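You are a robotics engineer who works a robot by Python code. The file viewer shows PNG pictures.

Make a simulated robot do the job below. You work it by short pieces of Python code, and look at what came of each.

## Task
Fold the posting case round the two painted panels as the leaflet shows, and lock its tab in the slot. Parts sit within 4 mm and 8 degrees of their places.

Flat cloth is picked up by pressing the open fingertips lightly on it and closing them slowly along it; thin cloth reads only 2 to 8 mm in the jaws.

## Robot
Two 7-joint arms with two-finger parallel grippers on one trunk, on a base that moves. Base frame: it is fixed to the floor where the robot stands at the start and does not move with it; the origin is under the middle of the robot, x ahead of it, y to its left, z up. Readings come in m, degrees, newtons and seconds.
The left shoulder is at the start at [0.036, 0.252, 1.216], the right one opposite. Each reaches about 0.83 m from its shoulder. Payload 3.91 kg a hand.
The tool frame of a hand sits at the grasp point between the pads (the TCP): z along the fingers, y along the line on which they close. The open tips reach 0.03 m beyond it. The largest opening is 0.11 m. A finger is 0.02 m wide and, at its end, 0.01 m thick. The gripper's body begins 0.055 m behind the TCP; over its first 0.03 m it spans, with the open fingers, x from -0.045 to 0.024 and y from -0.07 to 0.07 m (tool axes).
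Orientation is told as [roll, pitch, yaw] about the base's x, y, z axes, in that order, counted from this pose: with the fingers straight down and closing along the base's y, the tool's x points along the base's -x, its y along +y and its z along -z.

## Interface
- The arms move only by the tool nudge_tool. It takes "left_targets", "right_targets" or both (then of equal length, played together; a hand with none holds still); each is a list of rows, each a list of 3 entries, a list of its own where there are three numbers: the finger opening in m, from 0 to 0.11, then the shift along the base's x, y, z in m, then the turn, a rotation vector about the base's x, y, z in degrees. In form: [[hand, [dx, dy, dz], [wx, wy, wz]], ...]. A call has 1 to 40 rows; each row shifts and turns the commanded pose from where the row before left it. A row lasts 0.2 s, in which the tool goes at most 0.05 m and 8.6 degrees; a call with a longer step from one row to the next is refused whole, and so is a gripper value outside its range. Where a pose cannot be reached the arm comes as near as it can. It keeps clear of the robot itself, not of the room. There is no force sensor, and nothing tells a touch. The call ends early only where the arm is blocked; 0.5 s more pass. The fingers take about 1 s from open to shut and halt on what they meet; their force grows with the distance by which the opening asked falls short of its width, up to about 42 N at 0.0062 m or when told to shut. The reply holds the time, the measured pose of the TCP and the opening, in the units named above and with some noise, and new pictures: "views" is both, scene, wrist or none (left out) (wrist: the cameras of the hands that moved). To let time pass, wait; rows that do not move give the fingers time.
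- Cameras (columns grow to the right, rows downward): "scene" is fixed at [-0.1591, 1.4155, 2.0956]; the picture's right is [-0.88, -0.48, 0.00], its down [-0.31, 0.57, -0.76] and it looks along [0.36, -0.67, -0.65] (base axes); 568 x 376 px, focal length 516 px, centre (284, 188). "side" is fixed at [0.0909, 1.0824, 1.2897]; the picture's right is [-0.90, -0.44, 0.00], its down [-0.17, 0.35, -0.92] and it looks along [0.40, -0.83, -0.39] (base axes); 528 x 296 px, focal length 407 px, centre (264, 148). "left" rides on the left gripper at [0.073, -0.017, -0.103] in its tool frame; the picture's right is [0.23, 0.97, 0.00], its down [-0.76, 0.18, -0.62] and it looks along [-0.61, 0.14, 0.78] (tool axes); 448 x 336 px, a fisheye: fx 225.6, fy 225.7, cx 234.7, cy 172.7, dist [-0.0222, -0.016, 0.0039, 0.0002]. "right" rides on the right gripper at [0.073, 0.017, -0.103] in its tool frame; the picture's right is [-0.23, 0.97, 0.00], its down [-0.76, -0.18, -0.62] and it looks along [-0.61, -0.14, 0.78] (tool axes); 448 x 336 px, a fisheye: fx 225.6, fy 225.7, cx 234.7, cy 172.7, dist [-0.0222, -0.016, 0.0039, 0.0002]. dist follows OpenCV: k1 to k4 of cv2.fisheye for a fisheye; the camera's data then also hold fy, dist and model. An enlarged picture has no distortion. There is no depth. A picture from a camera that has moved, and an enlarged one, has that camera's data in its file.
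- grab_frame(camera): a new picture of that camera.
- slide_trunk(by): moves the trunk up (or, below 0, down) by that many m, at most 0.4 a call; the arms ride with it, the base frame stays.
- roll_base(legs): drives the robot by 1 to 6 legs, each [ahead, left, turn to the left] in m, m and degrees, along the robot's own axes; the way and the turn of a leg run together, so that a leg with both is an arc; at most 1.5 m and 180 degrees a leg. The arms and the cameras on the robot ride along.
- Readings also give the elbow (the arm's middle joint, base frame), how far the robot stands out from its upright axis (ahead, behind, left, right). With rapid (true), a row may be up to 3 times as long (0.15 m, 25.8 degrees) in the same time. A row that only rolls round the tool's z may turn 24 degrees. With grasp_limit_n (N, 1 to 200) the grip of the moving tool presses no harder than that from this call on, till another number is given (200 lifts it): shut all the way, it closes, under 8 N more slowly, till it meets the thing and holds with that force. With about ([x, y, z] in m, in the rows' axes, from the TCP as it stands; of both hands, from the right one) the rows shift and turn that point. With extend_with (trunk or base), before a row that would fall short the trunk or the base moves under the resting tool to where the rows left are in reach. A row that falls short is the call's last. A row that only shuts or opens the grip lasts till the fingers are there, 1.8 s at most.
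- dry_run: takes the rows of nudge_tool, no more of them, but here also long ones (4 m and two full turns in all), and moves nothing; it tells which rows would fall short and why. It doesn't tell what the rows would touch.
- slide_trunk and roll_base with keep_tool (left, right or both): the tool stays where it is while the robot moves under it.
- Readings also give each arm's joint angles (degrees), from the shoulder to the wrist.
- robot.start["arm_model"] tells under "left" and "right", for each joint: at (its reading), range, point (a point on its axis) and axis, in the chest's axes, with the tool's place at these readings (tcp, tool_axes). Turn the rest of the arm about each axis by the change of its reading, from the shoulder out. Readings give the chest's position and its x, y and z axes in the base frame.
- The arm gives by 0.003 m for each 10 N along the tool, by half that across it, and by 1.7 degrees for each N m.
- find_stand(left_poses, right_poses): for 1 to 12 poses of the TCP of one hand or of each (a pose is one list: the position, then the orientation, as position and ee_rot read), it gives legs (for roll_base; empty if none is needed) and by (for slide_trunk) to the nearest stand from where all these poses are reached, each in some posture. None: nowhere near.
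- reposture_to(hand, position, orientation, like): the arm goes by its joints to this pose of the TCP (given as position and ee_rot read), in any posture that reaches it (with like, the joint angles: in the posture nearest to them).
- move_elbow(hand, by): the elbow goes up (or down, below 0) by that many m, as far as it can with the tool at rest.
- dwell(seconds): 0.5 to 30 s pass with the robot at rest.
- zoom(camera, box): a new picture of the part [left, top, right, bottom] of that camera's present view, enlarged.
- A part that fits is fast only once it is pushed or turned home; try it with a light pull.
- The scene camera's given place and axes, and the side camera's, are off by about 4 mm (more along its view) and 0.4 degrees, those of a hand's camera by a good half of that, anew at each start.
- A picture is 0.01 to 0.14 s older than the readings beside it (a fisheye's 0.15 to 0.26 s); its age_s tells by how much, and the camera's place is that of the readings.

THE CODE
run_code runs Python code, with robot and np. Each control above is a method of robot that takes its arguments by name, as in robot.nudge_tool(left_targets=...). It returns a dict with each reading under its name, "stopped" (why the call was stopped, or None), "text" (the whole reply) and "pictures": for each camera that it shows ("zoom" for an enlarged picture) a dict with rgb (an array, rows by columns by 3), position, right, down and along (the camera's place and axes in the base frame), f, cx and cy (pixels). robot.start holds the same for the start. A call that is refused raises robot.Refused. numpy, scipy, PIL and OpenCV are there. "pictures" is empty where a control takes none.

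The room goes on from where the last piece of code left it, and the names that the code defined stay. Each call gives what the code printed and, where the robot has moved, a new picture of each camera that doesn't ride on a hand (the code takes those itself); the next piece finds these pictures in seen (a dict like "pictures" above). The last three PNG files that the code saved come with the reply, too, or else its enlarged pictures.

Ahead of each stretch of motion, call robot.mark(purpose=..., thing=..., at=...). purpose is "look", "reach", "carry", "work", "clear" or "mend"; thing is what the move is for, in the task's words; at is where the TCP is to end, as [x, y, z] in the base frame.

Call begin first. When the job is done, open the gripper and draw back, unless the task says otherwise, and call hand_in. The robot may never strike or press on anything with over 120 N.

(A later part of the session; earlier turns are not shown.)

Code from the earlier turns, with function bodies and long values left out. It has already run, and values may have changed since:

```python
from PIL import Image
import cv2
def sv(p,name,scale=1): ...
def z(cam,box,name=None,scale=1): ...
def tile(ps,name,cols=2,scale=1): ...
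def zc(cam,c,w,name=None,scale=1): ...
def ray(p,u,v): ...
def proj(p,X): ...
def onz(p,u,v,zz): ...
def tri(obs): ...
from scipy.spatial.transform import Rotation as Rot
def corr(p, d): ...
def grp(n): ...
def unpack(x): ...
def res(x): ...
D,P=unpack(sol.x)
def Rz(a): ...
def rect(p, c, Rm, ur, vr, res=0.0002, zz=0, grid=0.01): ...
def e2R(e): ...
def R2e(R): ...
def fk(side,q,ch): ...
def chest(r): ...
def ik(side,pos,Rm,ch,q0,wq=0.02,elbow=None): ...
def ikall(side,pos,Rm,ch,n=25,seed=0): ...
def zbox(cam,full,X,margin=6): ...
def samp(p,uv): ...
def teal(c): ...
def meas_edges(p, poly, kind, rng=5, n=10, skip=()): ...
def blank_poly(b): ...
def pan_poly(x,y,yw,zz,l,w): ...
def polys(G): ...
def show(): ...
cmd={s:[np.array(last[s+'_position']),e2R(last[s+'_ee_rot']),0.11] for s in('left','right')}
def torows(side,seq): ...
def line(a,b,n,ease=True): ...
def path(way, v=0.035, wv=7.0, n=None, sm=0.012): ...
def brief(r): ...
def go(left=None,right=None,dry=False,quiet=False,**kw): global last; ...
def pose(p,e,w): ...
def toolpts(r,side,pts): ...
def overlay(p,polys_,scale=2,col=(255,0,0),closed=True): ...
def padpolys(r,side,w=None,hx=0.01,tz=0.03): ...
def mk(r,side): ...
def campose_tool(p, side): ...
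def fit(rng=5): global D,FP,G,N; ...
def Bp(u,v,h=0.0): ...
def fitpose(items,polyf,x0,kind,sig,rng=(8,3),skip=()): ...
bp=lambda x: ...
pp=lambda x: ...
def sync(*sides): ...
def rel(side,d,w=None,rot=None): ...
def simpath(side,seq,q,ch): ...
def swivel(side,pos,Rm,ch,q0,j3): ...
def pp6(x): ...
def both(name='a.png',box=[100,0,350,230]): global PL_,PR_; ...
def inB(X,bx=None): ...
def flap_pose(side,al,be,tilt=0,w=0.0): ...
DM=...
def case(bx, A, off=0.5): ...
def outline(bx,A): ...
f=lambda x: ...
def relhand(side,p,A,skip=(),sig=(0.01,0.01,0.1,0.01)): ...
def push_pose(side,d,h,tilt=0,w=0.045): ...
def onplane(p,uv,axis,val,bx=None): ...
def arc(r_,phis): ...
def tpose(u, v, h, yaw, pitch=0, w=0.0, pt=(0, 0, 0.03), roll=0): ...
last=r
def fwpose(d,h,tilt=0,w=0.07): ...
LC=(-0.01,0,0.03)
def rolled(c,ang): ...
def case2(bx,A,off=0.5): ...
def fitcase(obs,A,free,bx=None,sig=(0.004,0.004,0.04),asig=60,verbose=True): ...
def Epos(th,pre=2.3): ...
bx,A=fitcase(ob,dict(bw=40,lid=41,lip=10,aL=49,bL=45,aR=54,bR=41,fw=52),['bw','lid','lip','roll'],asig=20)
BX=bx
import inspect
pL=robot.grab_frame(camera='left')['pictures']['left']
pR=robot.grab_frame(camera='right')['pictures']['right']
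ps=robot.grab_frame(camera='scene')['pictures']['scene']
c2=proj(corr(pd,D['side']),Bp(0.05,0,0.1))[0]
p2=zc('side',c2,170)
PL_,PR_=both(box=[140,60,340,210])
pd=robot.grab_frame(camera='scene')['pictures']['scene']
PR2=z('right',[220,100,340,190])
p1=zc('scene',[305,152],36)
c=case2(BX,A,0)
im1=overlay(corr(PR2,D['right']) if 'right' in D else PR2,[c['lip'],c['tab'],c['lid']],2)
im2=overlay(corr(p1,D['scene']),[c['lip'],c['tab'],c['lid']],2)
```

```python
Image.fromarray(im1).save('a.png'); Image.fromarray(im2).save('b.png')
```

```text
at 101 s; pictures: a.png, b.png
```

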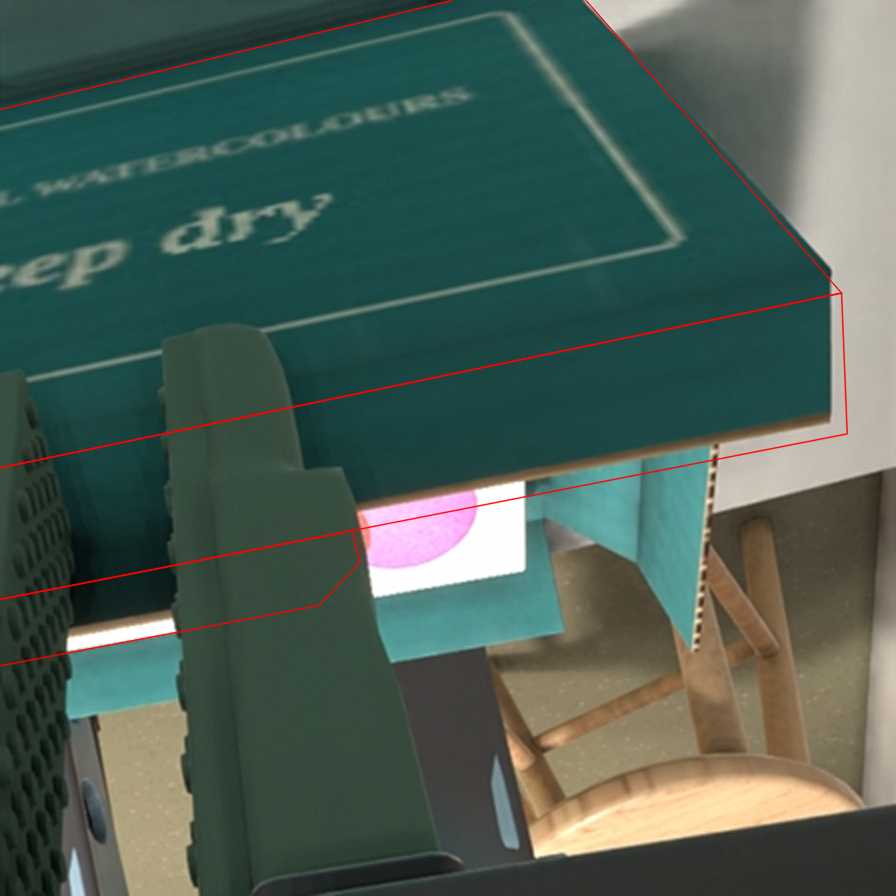

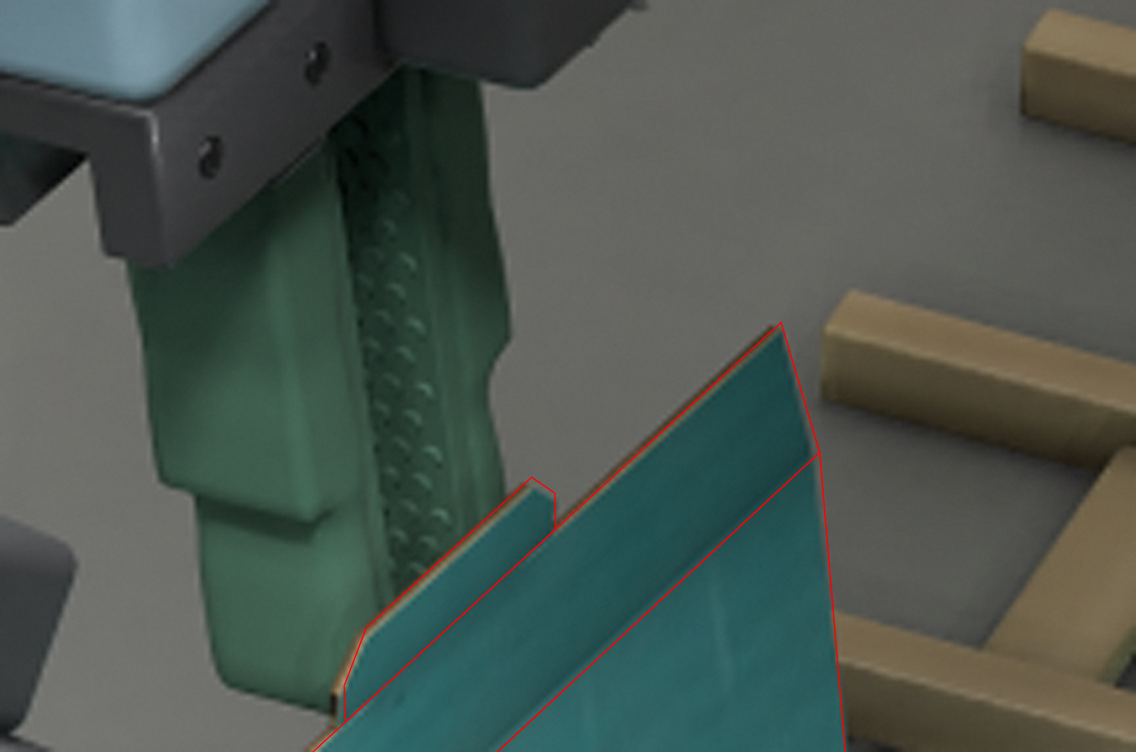

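```python
tc=np.array([99.0,0,159.7])
T=lambda du,dh,pitch=0: tpose(tc[0]+du,0,tc[2]+dh,180,pitch,0.012,pt=LC)
way=[tuple(cmd['right']),T(3,2,4),T(2.5,7,0),T(-2,7,0),T(-5,5),T(-7,2.5),T(-10,1.9),T(-19,1.9)]
seq=path(way,v=0.006,wv=3)
print(len(seq))
robot.mark(purpose='work',thing='tab of the posting case',at=[float(x) for x in seq[-1][0]])
r=go(right=seq)
PL_=z('left',[160,90,290,200]); PR_=z('right',[140,60,340,210]); p1=zc('scene',[305,152],36)
tile([PL_,PR_,p1],'a.png',2,1.5)
print(inB(toolpts(last,'right',[LC])))
```

```text
9
left [0.5024, 0.1838, 0.9836] [-0.1, -55.1, -95.6] w 0.0005 err [ 1.7 -1.2 -2.1] [-0.1  0.1 -0. ] q [88.8, 27.9, -84.1, 86.0, 117.8, -46.9, -57.2] elb [0.3289, 0.5794, 1.1207]
right [0.4865, 0.1139, 1.012] [0.1, -0.1, 174.5] w 0.0122 err [ 1.2 -0.7 -0.3] [-0.1  0.1  0.1] q [95.5, 23.8, -76.9, 94.5, -100.1, 99.1, 74.3] elb [0.3494, -0.1565, 1.1591]
t 103.1 stopped None chest [0.0177, 0.2001, 1.2215] [0.584, 0.28, 0.451, 0.429]
["right joints allow a turn about the tool's z of: [100.0, -240.0]"]
[[ 81.2633  -0.6908 161.3175]]
at 103 s; pictures: scene, side, a.png
```

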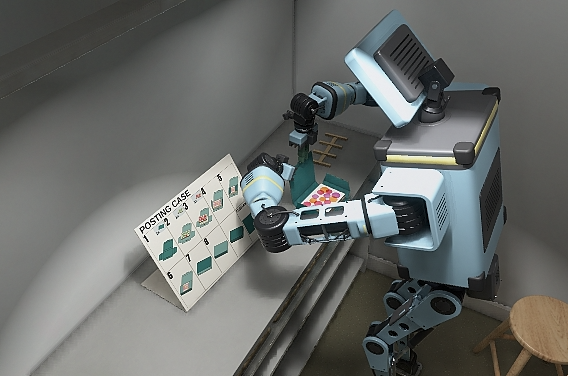

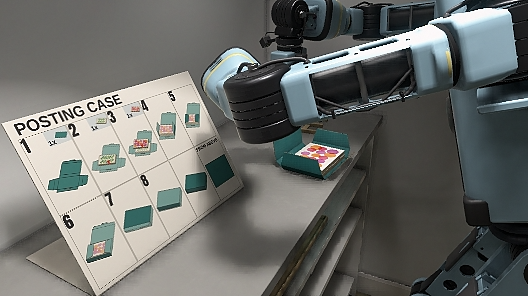

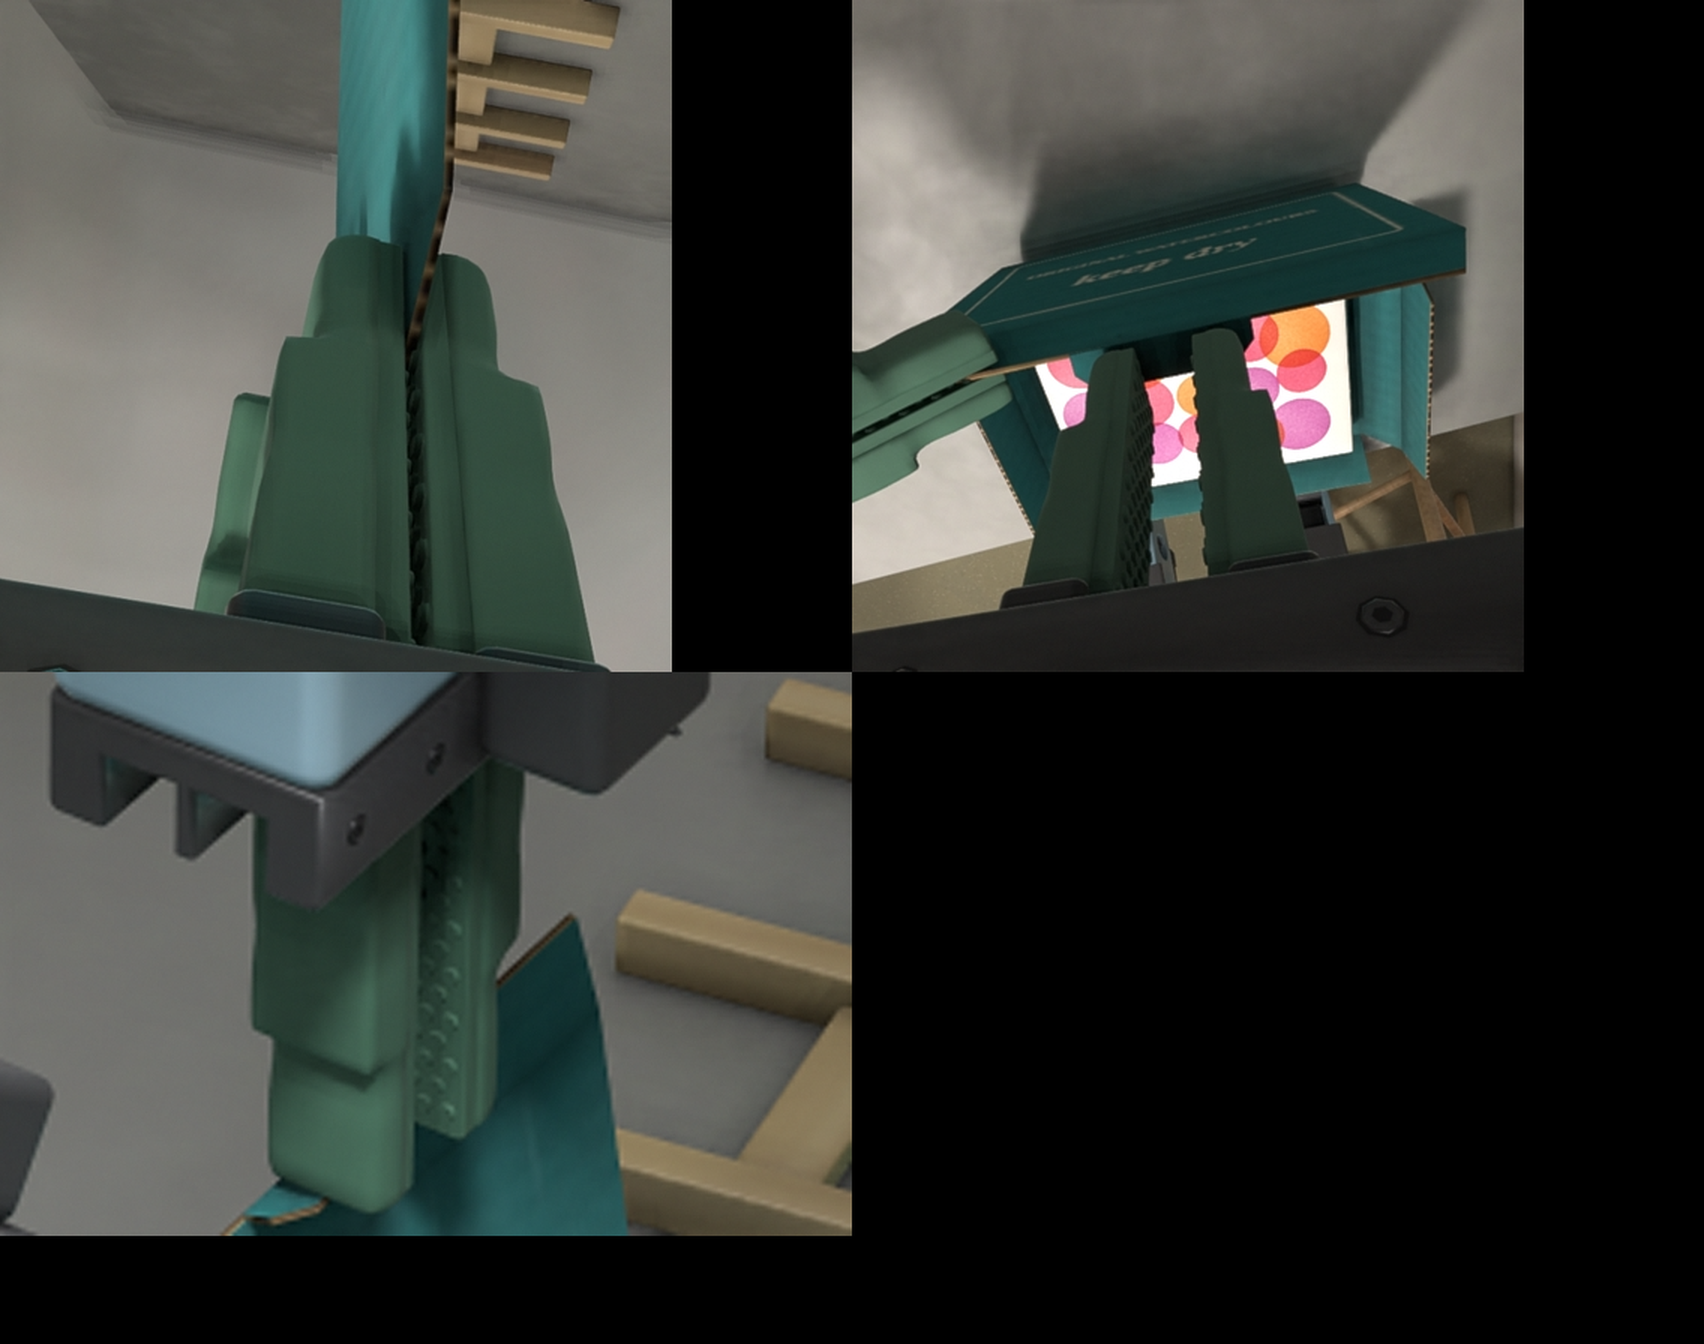

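```python
PR2=z('right',[190,115,270,175]); p1=zc('scene',[301,160],22)
A2=dict(A); A2['tab']=85
c=case2(BX,A2,0)
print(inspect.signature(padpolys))
im1=overlay(corr(PR2,D['right']),[c['lip'],c['tab']],2)
Image.fromarray(im1).save('a.png'); 
im2=overlay(corr(p1,D['scene']),[c['lip'],c['tab']],2); Image.fromarray(im2).save('b.png')
```

```text
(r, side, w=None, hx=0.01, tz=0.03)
at 103 s; pictures: a.png, b.png
```

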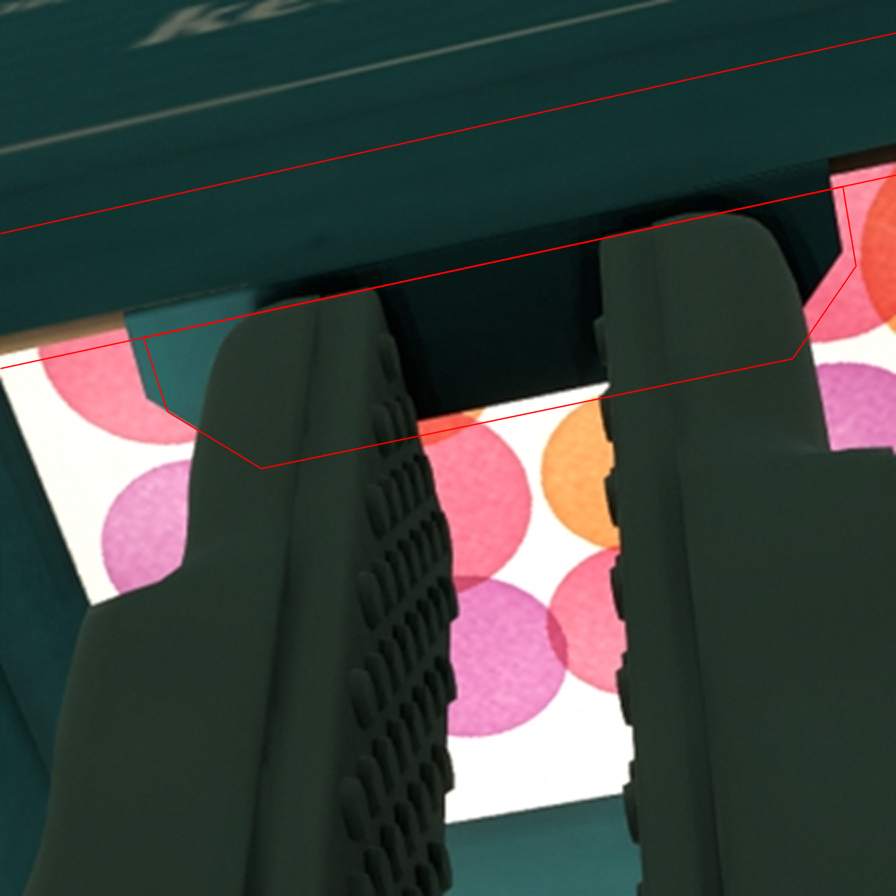

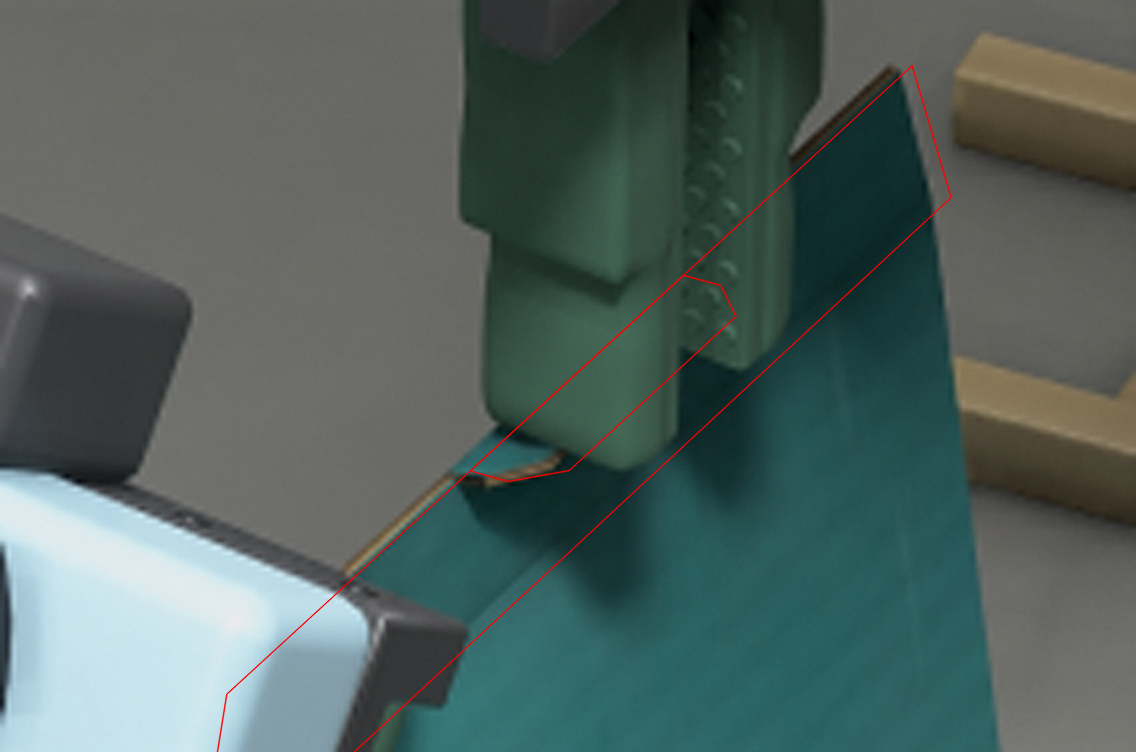

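```python
way=[tuple(cmd['right']),T(-26,0.8),T(-26.2,-3.5),T(-24.6,-7.5),T(-23.6,-10)]
seq=path(way,v=0.005,wv=3)
print(len(seq))
robot.mark(purpose='work',thing='tab of the posting case',at=[float(x) for x in seq[-1][0]])
r=go(right=seq)
PL_=z('left',[160,90,290,200]); PR_=z('right',[190,115,270,175]); p1=zc('scene',[301,160],22)
tile([PL_,PR_,p1],'a.png',2,1.5)
print(inB(toolpts(last,'right',[LC])))
```

```text
5
left [0.5022, 0.1832, 0.9841] [-0.1, -55.1, -95.6] w 0.0005 err [ 1.5 -1.8 -1.6] [-0.1  0.1 -0. ] q [88.8, 27.9, -84.1, 86.0, 117.8, -46.9, -57.1] elb [0.3289, 0.5794, 1.1207]
right [0.4805, 0.1146, 1.0] [0.1, -0.2, 174.5] w 0.0122 err [-0.2 -0.5 -0.4] [-0.1  0.2  0.1] q [94.3, 24.1, -77.5, 95.7, -100.9, 98.3, 75.0] elb [0.3474, -0.1587, 1.1504]
t 104.6 stopped None chest [0.0178, 0.2001, 1.2215] [0.579, 0.28, 0.451, 0.43]
["right joints allow a turn about the tool's z of: [100.0, -240.0]"]
[[ 75.1712  -0.5838 149.3351]]
at 105 s; pictures: scene, side, a.png
```

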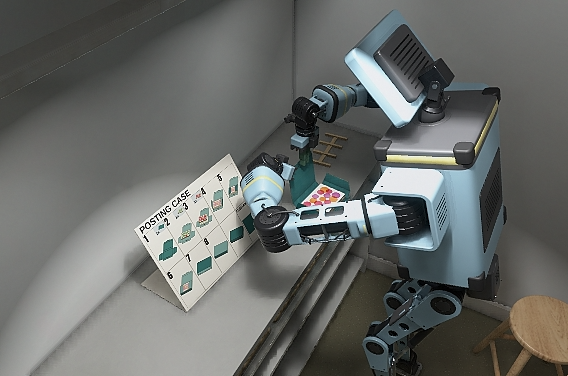

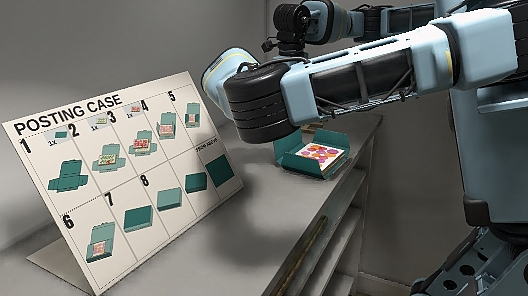

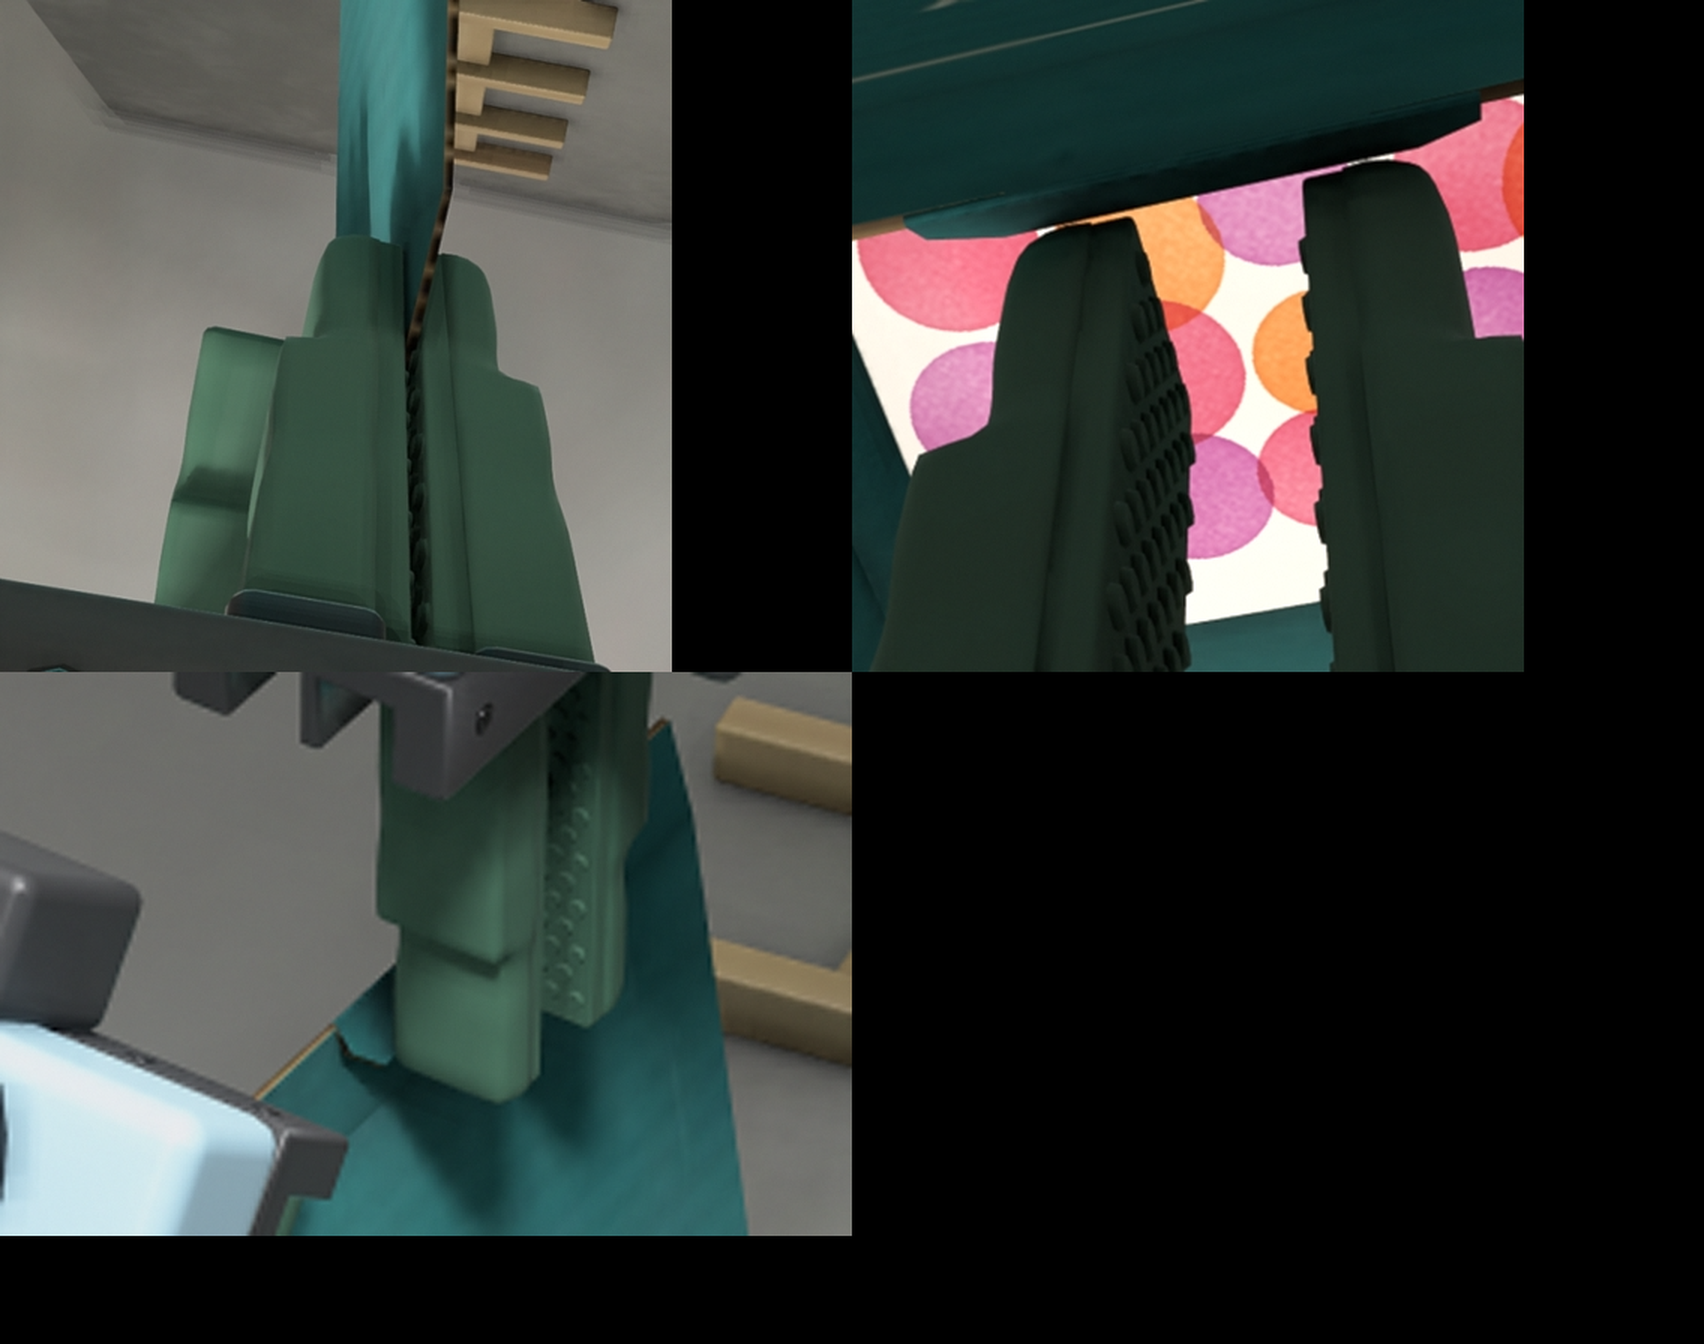

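```python
def tabpts(ang,tcx,off=0.0):
    # lip vertical; tab folded by ang toward -u ; returns polygon in world
    a=np.radians(ang); d=np.array([-np.sin(a),0,np.cos(a)]); n=np.array([np.cos(a),0,np.sin(a)])
    P=[(0,-21.7),(5,-21.7),(10,-17),(10,17),(5,21.7),(0,21.7)]
    return np.array([Bp(*((np.array(tcx)+t*d+off*n+[0,v,0])/1000)) for t,v in P])
t0=[100.0,0.5,160.0]
ims=[]
for p,dk in((PR_,'right'),(p1,'scene')):
    pc=corr(p,D[dk]); im=cv2.resize(p['rgb'],None,fx=2,fy=2,interpolation=cv2.INTER_CUBIC)
    im=np.clip((im/255.)**0.6*255,0,255).astype(np.uint8)
    for ang,col in((135,(255,0,0)),(150,(255,255,0)),(165,(0,0,255))):
        uv=proj(pc,tabpts(ang,t0,0.75))*2-0.5
        cv2.polylines(im,[np.round(uv*16).astype(np.int32)],True,col,1,cv2.LINE_AA,4)
    ims.append(im)
Image.fromarray(ims[0]).save('a.png'); Image.fromarray(ims[1]).save('b.png')
```

```text
at 105 s; pictures: a.png, b.png
```

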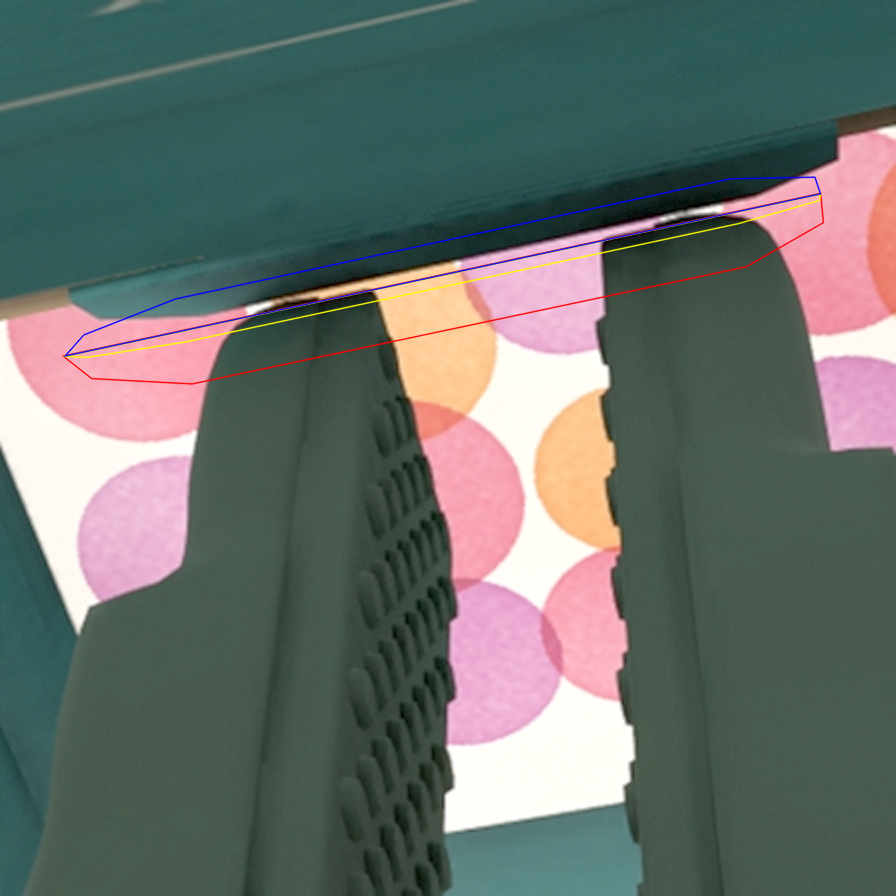

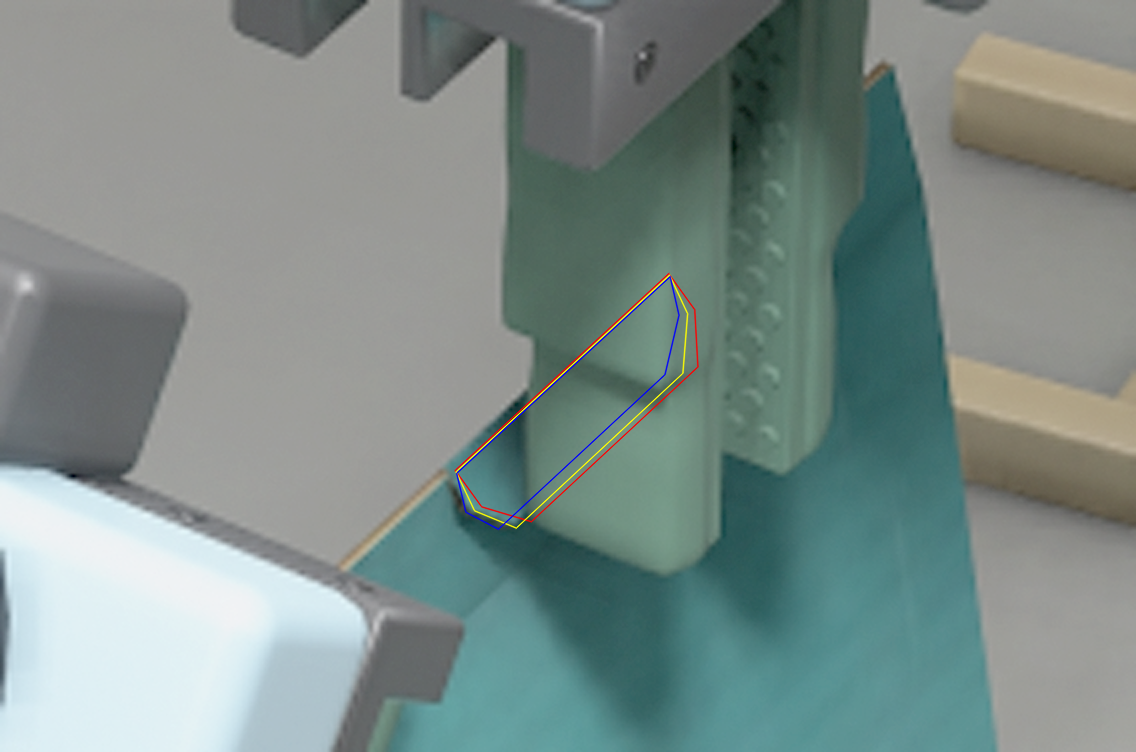

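```python
seq=[T(-21.5,-11.2),T(-19.3,-12)]
r=go(right=seq)
PR_=z('right',[190,115,270,175]); p1=zc('scene',[301,160],22)
g=lambda p,gm=0.6:np.clip((p['rgb']/255.)**gm*255,0,255).astype(np.uint8)
tile([g(PR_),g(p1)],'a.png',2,1.6)
print(inB(toolpts(last,'right',[LC])))
```

```text
left [0.502, 0.1833, 0.9839] [-0.1, -55.1, -95.5] w 0.0005 err [ 1.3 -1.7 -1.8] [-0.1  0.1  0.1] q [88.8, 28.0, -84.2, 86.0, 117.7, -46.8, -57.1] elb [0.3312, 0.5838, 1.1217]
right [0.4834, 0.1146, 0.9974] [0.1, -0.2, 174.5] w 0.0122 err [-1.6 -0.1 -1. ] [-0.1  0.2  0.1] q [94.2, 23.9, -77.6, 94.7, -101.2, 98.0, 74.3] elb [0.3468, -0.1587, 1.1501]
t 105.3 stopped None chest [0.0178, 0.2001, 1.2215] [0.583, 0.28, 0.452, 0.429]
["right joints allow a turn about the tool's z of: [100.0, -240.0]"]
[[ 78.0572  -0.2989 146.7351]]
at 105 s; pictures: scene, side, a.png
```

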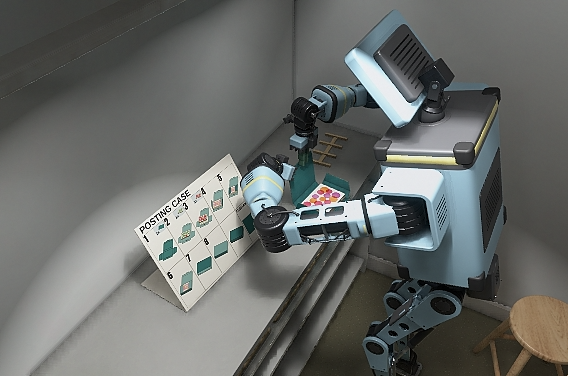

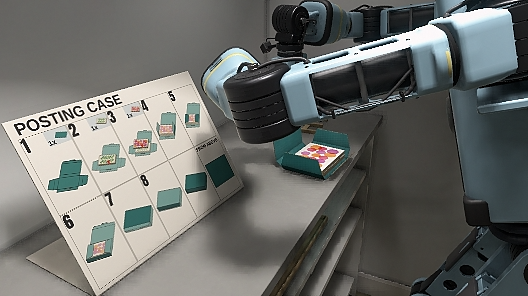

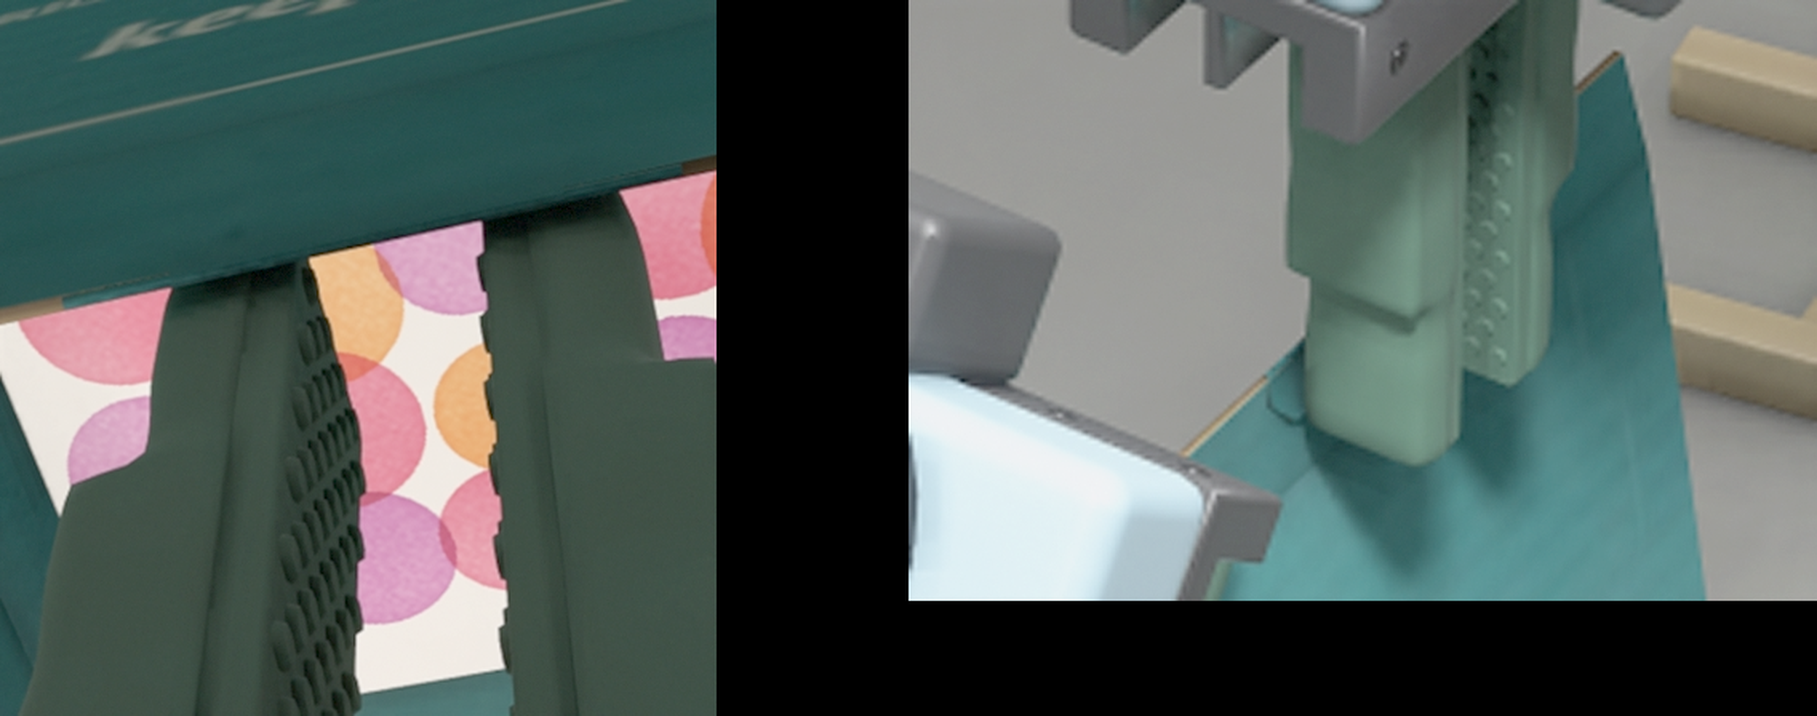

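```python
seq=path([tuple(cmd['right']),T(-30,-10),T(-40,-4)],v=0.010)
robot.mark(purpose='clear',thing='tab of the posting case',at=[float(x) for x in seq[-1][0]])
r=go(right=seq)
PR_=z('right',[180,85,280,160]); p1=zc('scene',[301,160],22); PL_=z('left',[160,90,290,200])
tile([g(PR_),g(p1)],'a.png',2,1.6)
print(inB(toolpts(last,'right',[LC])))
```

```text
left [0.5017, 0.1832, 0.9839] [-0.2, -55.1, -95.5] w 0.0005 err [ 1.  -1.8 -1.8] [-0.1  0.1 -0. ] q [88.8, 28.0, -84.2, 86.0, 117.8, -46.8, -57.1] elb [0.3312, 0.5838, 1.1217]
right [0.4655, 0.1158, 1.0057] [0.1, -0.1, 174.4] w 0.0122 err [ 1.1 -0.9 -0.7] [-0.1  0.1  0. ] q [94.3, 24.8, -77.1, 99.3, -100.3, 99.2, 77.9] elb [0.3454, -0.164, 1.1537]
t 106.3 stopped None chest [0.0177, 0.2, 1.2216] [0.574, 0.28, 0.452, 0.432]
["right joints allow a turn about the tool's z of: [100.0, -250.0]"]
[[ 60.1781  -0.8457 155.0175]]
at 106 s; pictures: scene, side, a.png
```

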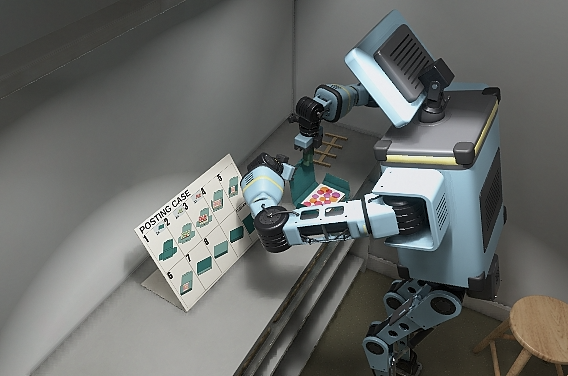

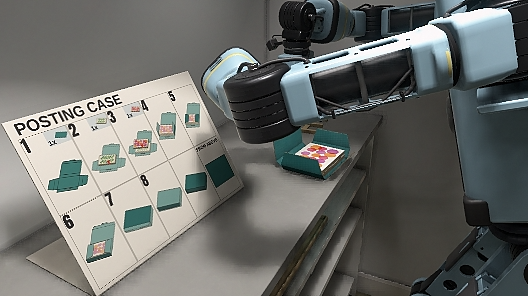

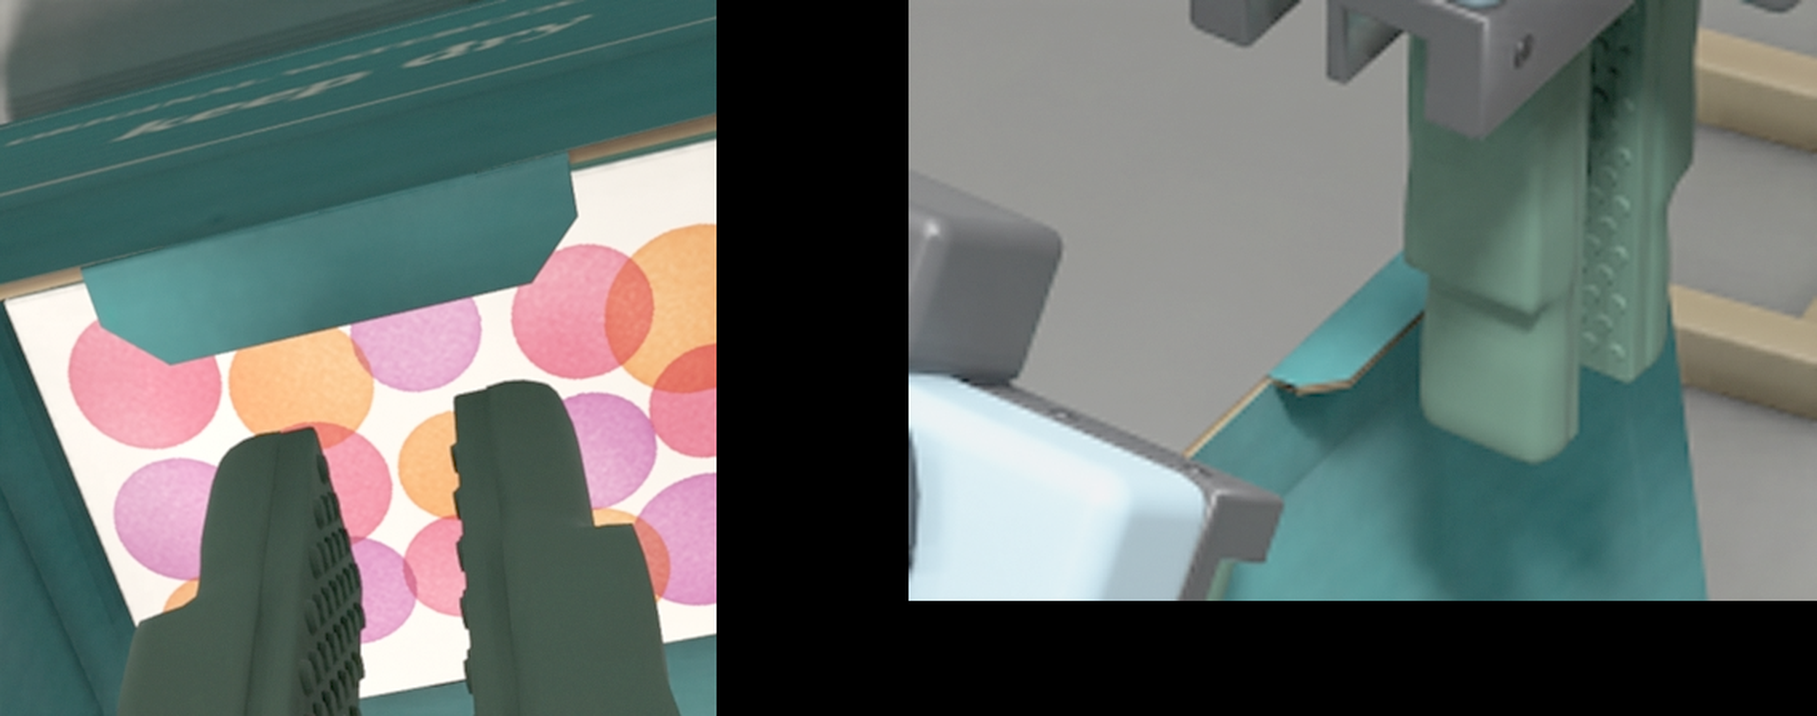

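```python
p1=zc('scene',[298.5,162],12)
pc=corr(p1,D['scene'])
im=cv2.resize(g(p1),None,fx=2,fy=2,interpolation=cv2.INTER_CUBIC)
Image.fromarray(im).save('b.png')
for ang in (70,80,90,100):
    uv=proj(pc,tabpts(ang,[100.5,0.5,160],0.75))*2
    print(ang,np.round(uv[5]),np.round(uv[4]-uv[5],1),np.round(uv[3]-uv[5],1))
pcR=corr(PR_,D['right'])
for ang in (70,80,90,100):
    uv=proj(pcR,tabpts(ang,[101.5,0.5,160],0.75))*1.6
    print(ang,np.round(uv,0).tolist())
```

```text
70 [525. 401.] [36.   2.3] [ 95.4 -17. ]
80 [526. 401.] [37.6  9.1] [98.6 -3.4]
90 [527. 402.] [38.  15.6] [99.5  9.6]
100 [528. 402.] [37.3 21.7] [98.1 21.7]
70 [[552.0, 144.0], [563.0, 206.0], [519.0, 279.0], [142.0, 364.0], [76.0, 318.0], [60.0, 260.0]]
80 [[552.0, 146.0], [562.0, 207.0], [519.0, 278.0], [146.0, 361.0], [79.0, 318.0], [61.0, 262.0]]
90 [[552.0, 148.0], [562.0, 206.0], [518.0, 273.0], [150.0, 356.0], [81.0, 316.0], [61.0, 263.0]]
100 [[552.0, 149.0], [561.0, 203.0], [517.0, 265.0], [152.0, 348.0], [83.0, 313.0], [62.0, 265.0]]
at 106 s; pictures: b.png
```

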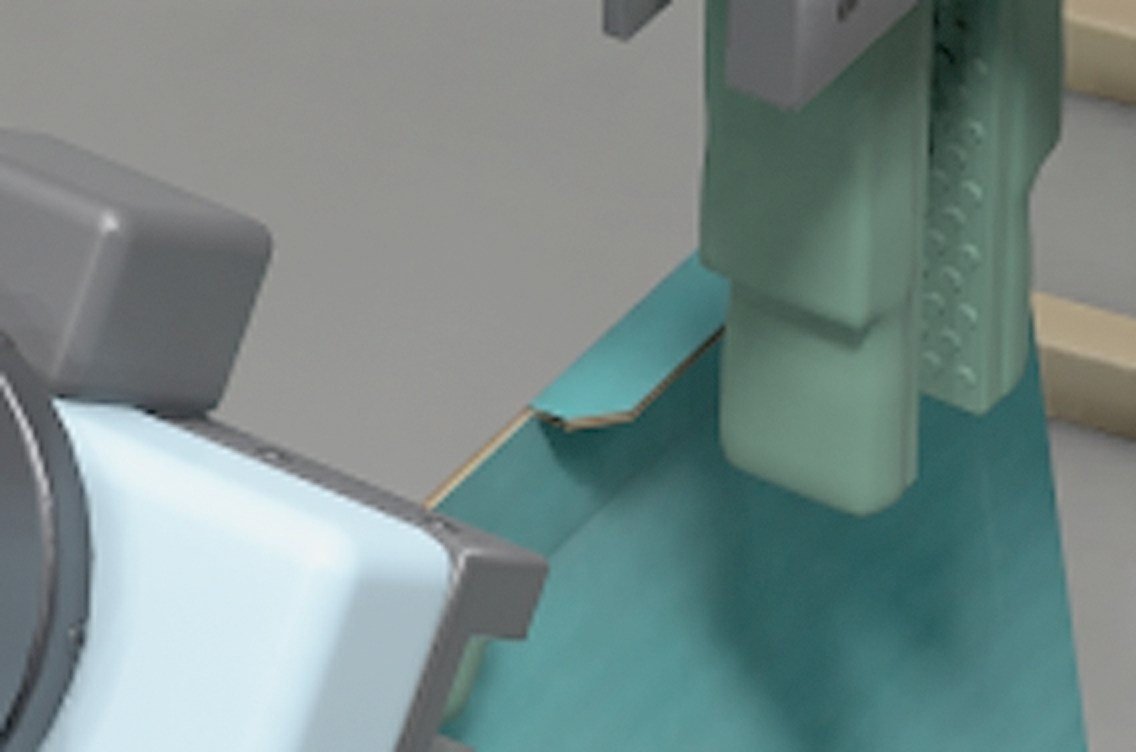

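```python
A['tab']=87
def rotabout(P,c,ang):
    Rm=Rot.from_rotvec(Rz(BX[2])[:,1]*np.radians(ang)).as_matrix()
    return (c+Rm@(P[0]-c),Rm@P[1],P[2])
cc=Bp(0.099,0,0.138); L0=tuple(cmd['left'])
Lway=[rotabout(L0,cc,-a) for a in np.linspace(0,78,14)]
Lseq=path(Lway,wv=7.5)
Rway=[tuple(cmd['right']),tpose(45,-55,140,180,0,0.004),tpose(28,-108,90,180,0,0.0),tpose(22,-113,48,180,0,0.0)]
Rseq=path(Rway,v=0.028)
print(len(Lseq),len(Rseq))
r=go(left=Lseq,right=Rseq,dry=True)
```

```text
(side, pos, Rm, ch, q0, wq=0.02, elbow=None)
14 9
dry 14 every row is in reach
at 106 s; pictures: scene, side
```

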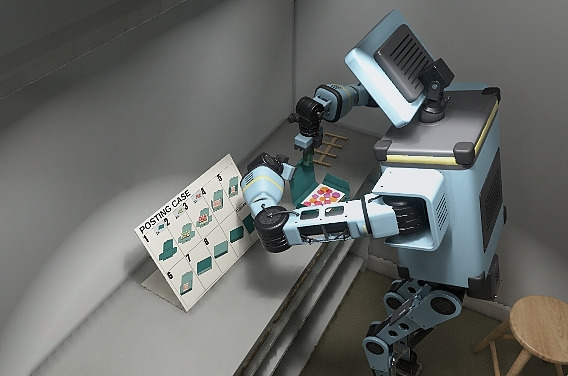

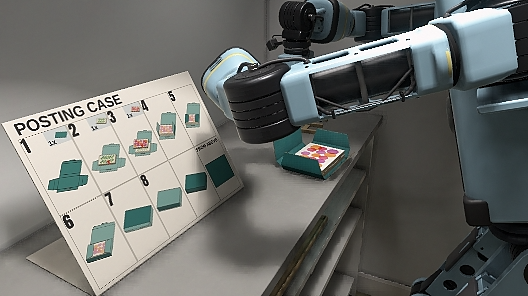

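```python
robot.mark(purpose='work',thing='lip of the posting case',at=[float(x) for x in Lseq[-1][0]])
Rseq=path(Rway,n=14)
r=go(left=Lseq,right=Rseq)
pL=robot.grab_frame(camera='left')['pictures']['left']; pR=robot.grab_frame(camera='right')['pictures']['right']
p1=zc('scene',[312,178],100); p2=zc('side',[300,135],130)
tile([pL,pR,g(p1),g(p2)],'a.png',2,1.5)
```

```text
left [0.4762, 0.1879, 0.9634] [82.8, -9.8, -149.9] w 0.0005 err [ 1.3  0.3 -0.4] [0.2 0.1 0.1] q [58.2, 35.1, -70.3, 107.2, 22.4, -8.2, -52.5] elb [0.2335, 0.6211, 1.005]
right [0.4052, 0.0082, 0.8974] [0.0, 0.2, 174.5] w 0.0 err [-1.3 -0.7 -1.3] [-0.  -0.2  0.1] q [81.8, 45.4, -82.5, 114.9, -110.6, 87.6, 74.3] elb [0.2682, -0.2678, 1.1115]
t 109.9 stopped None chest [0.0178, 0.2001, 1.2213] [0.505, 0.28, 0.492, 0.535]
["left joints allow a turn about the tool's z of: [250.0, -280.0]", "right joints allow a turn about the tool's z of: [100.0, -250.0]"]
at 110 s; pictures: scene, side, a.png
```

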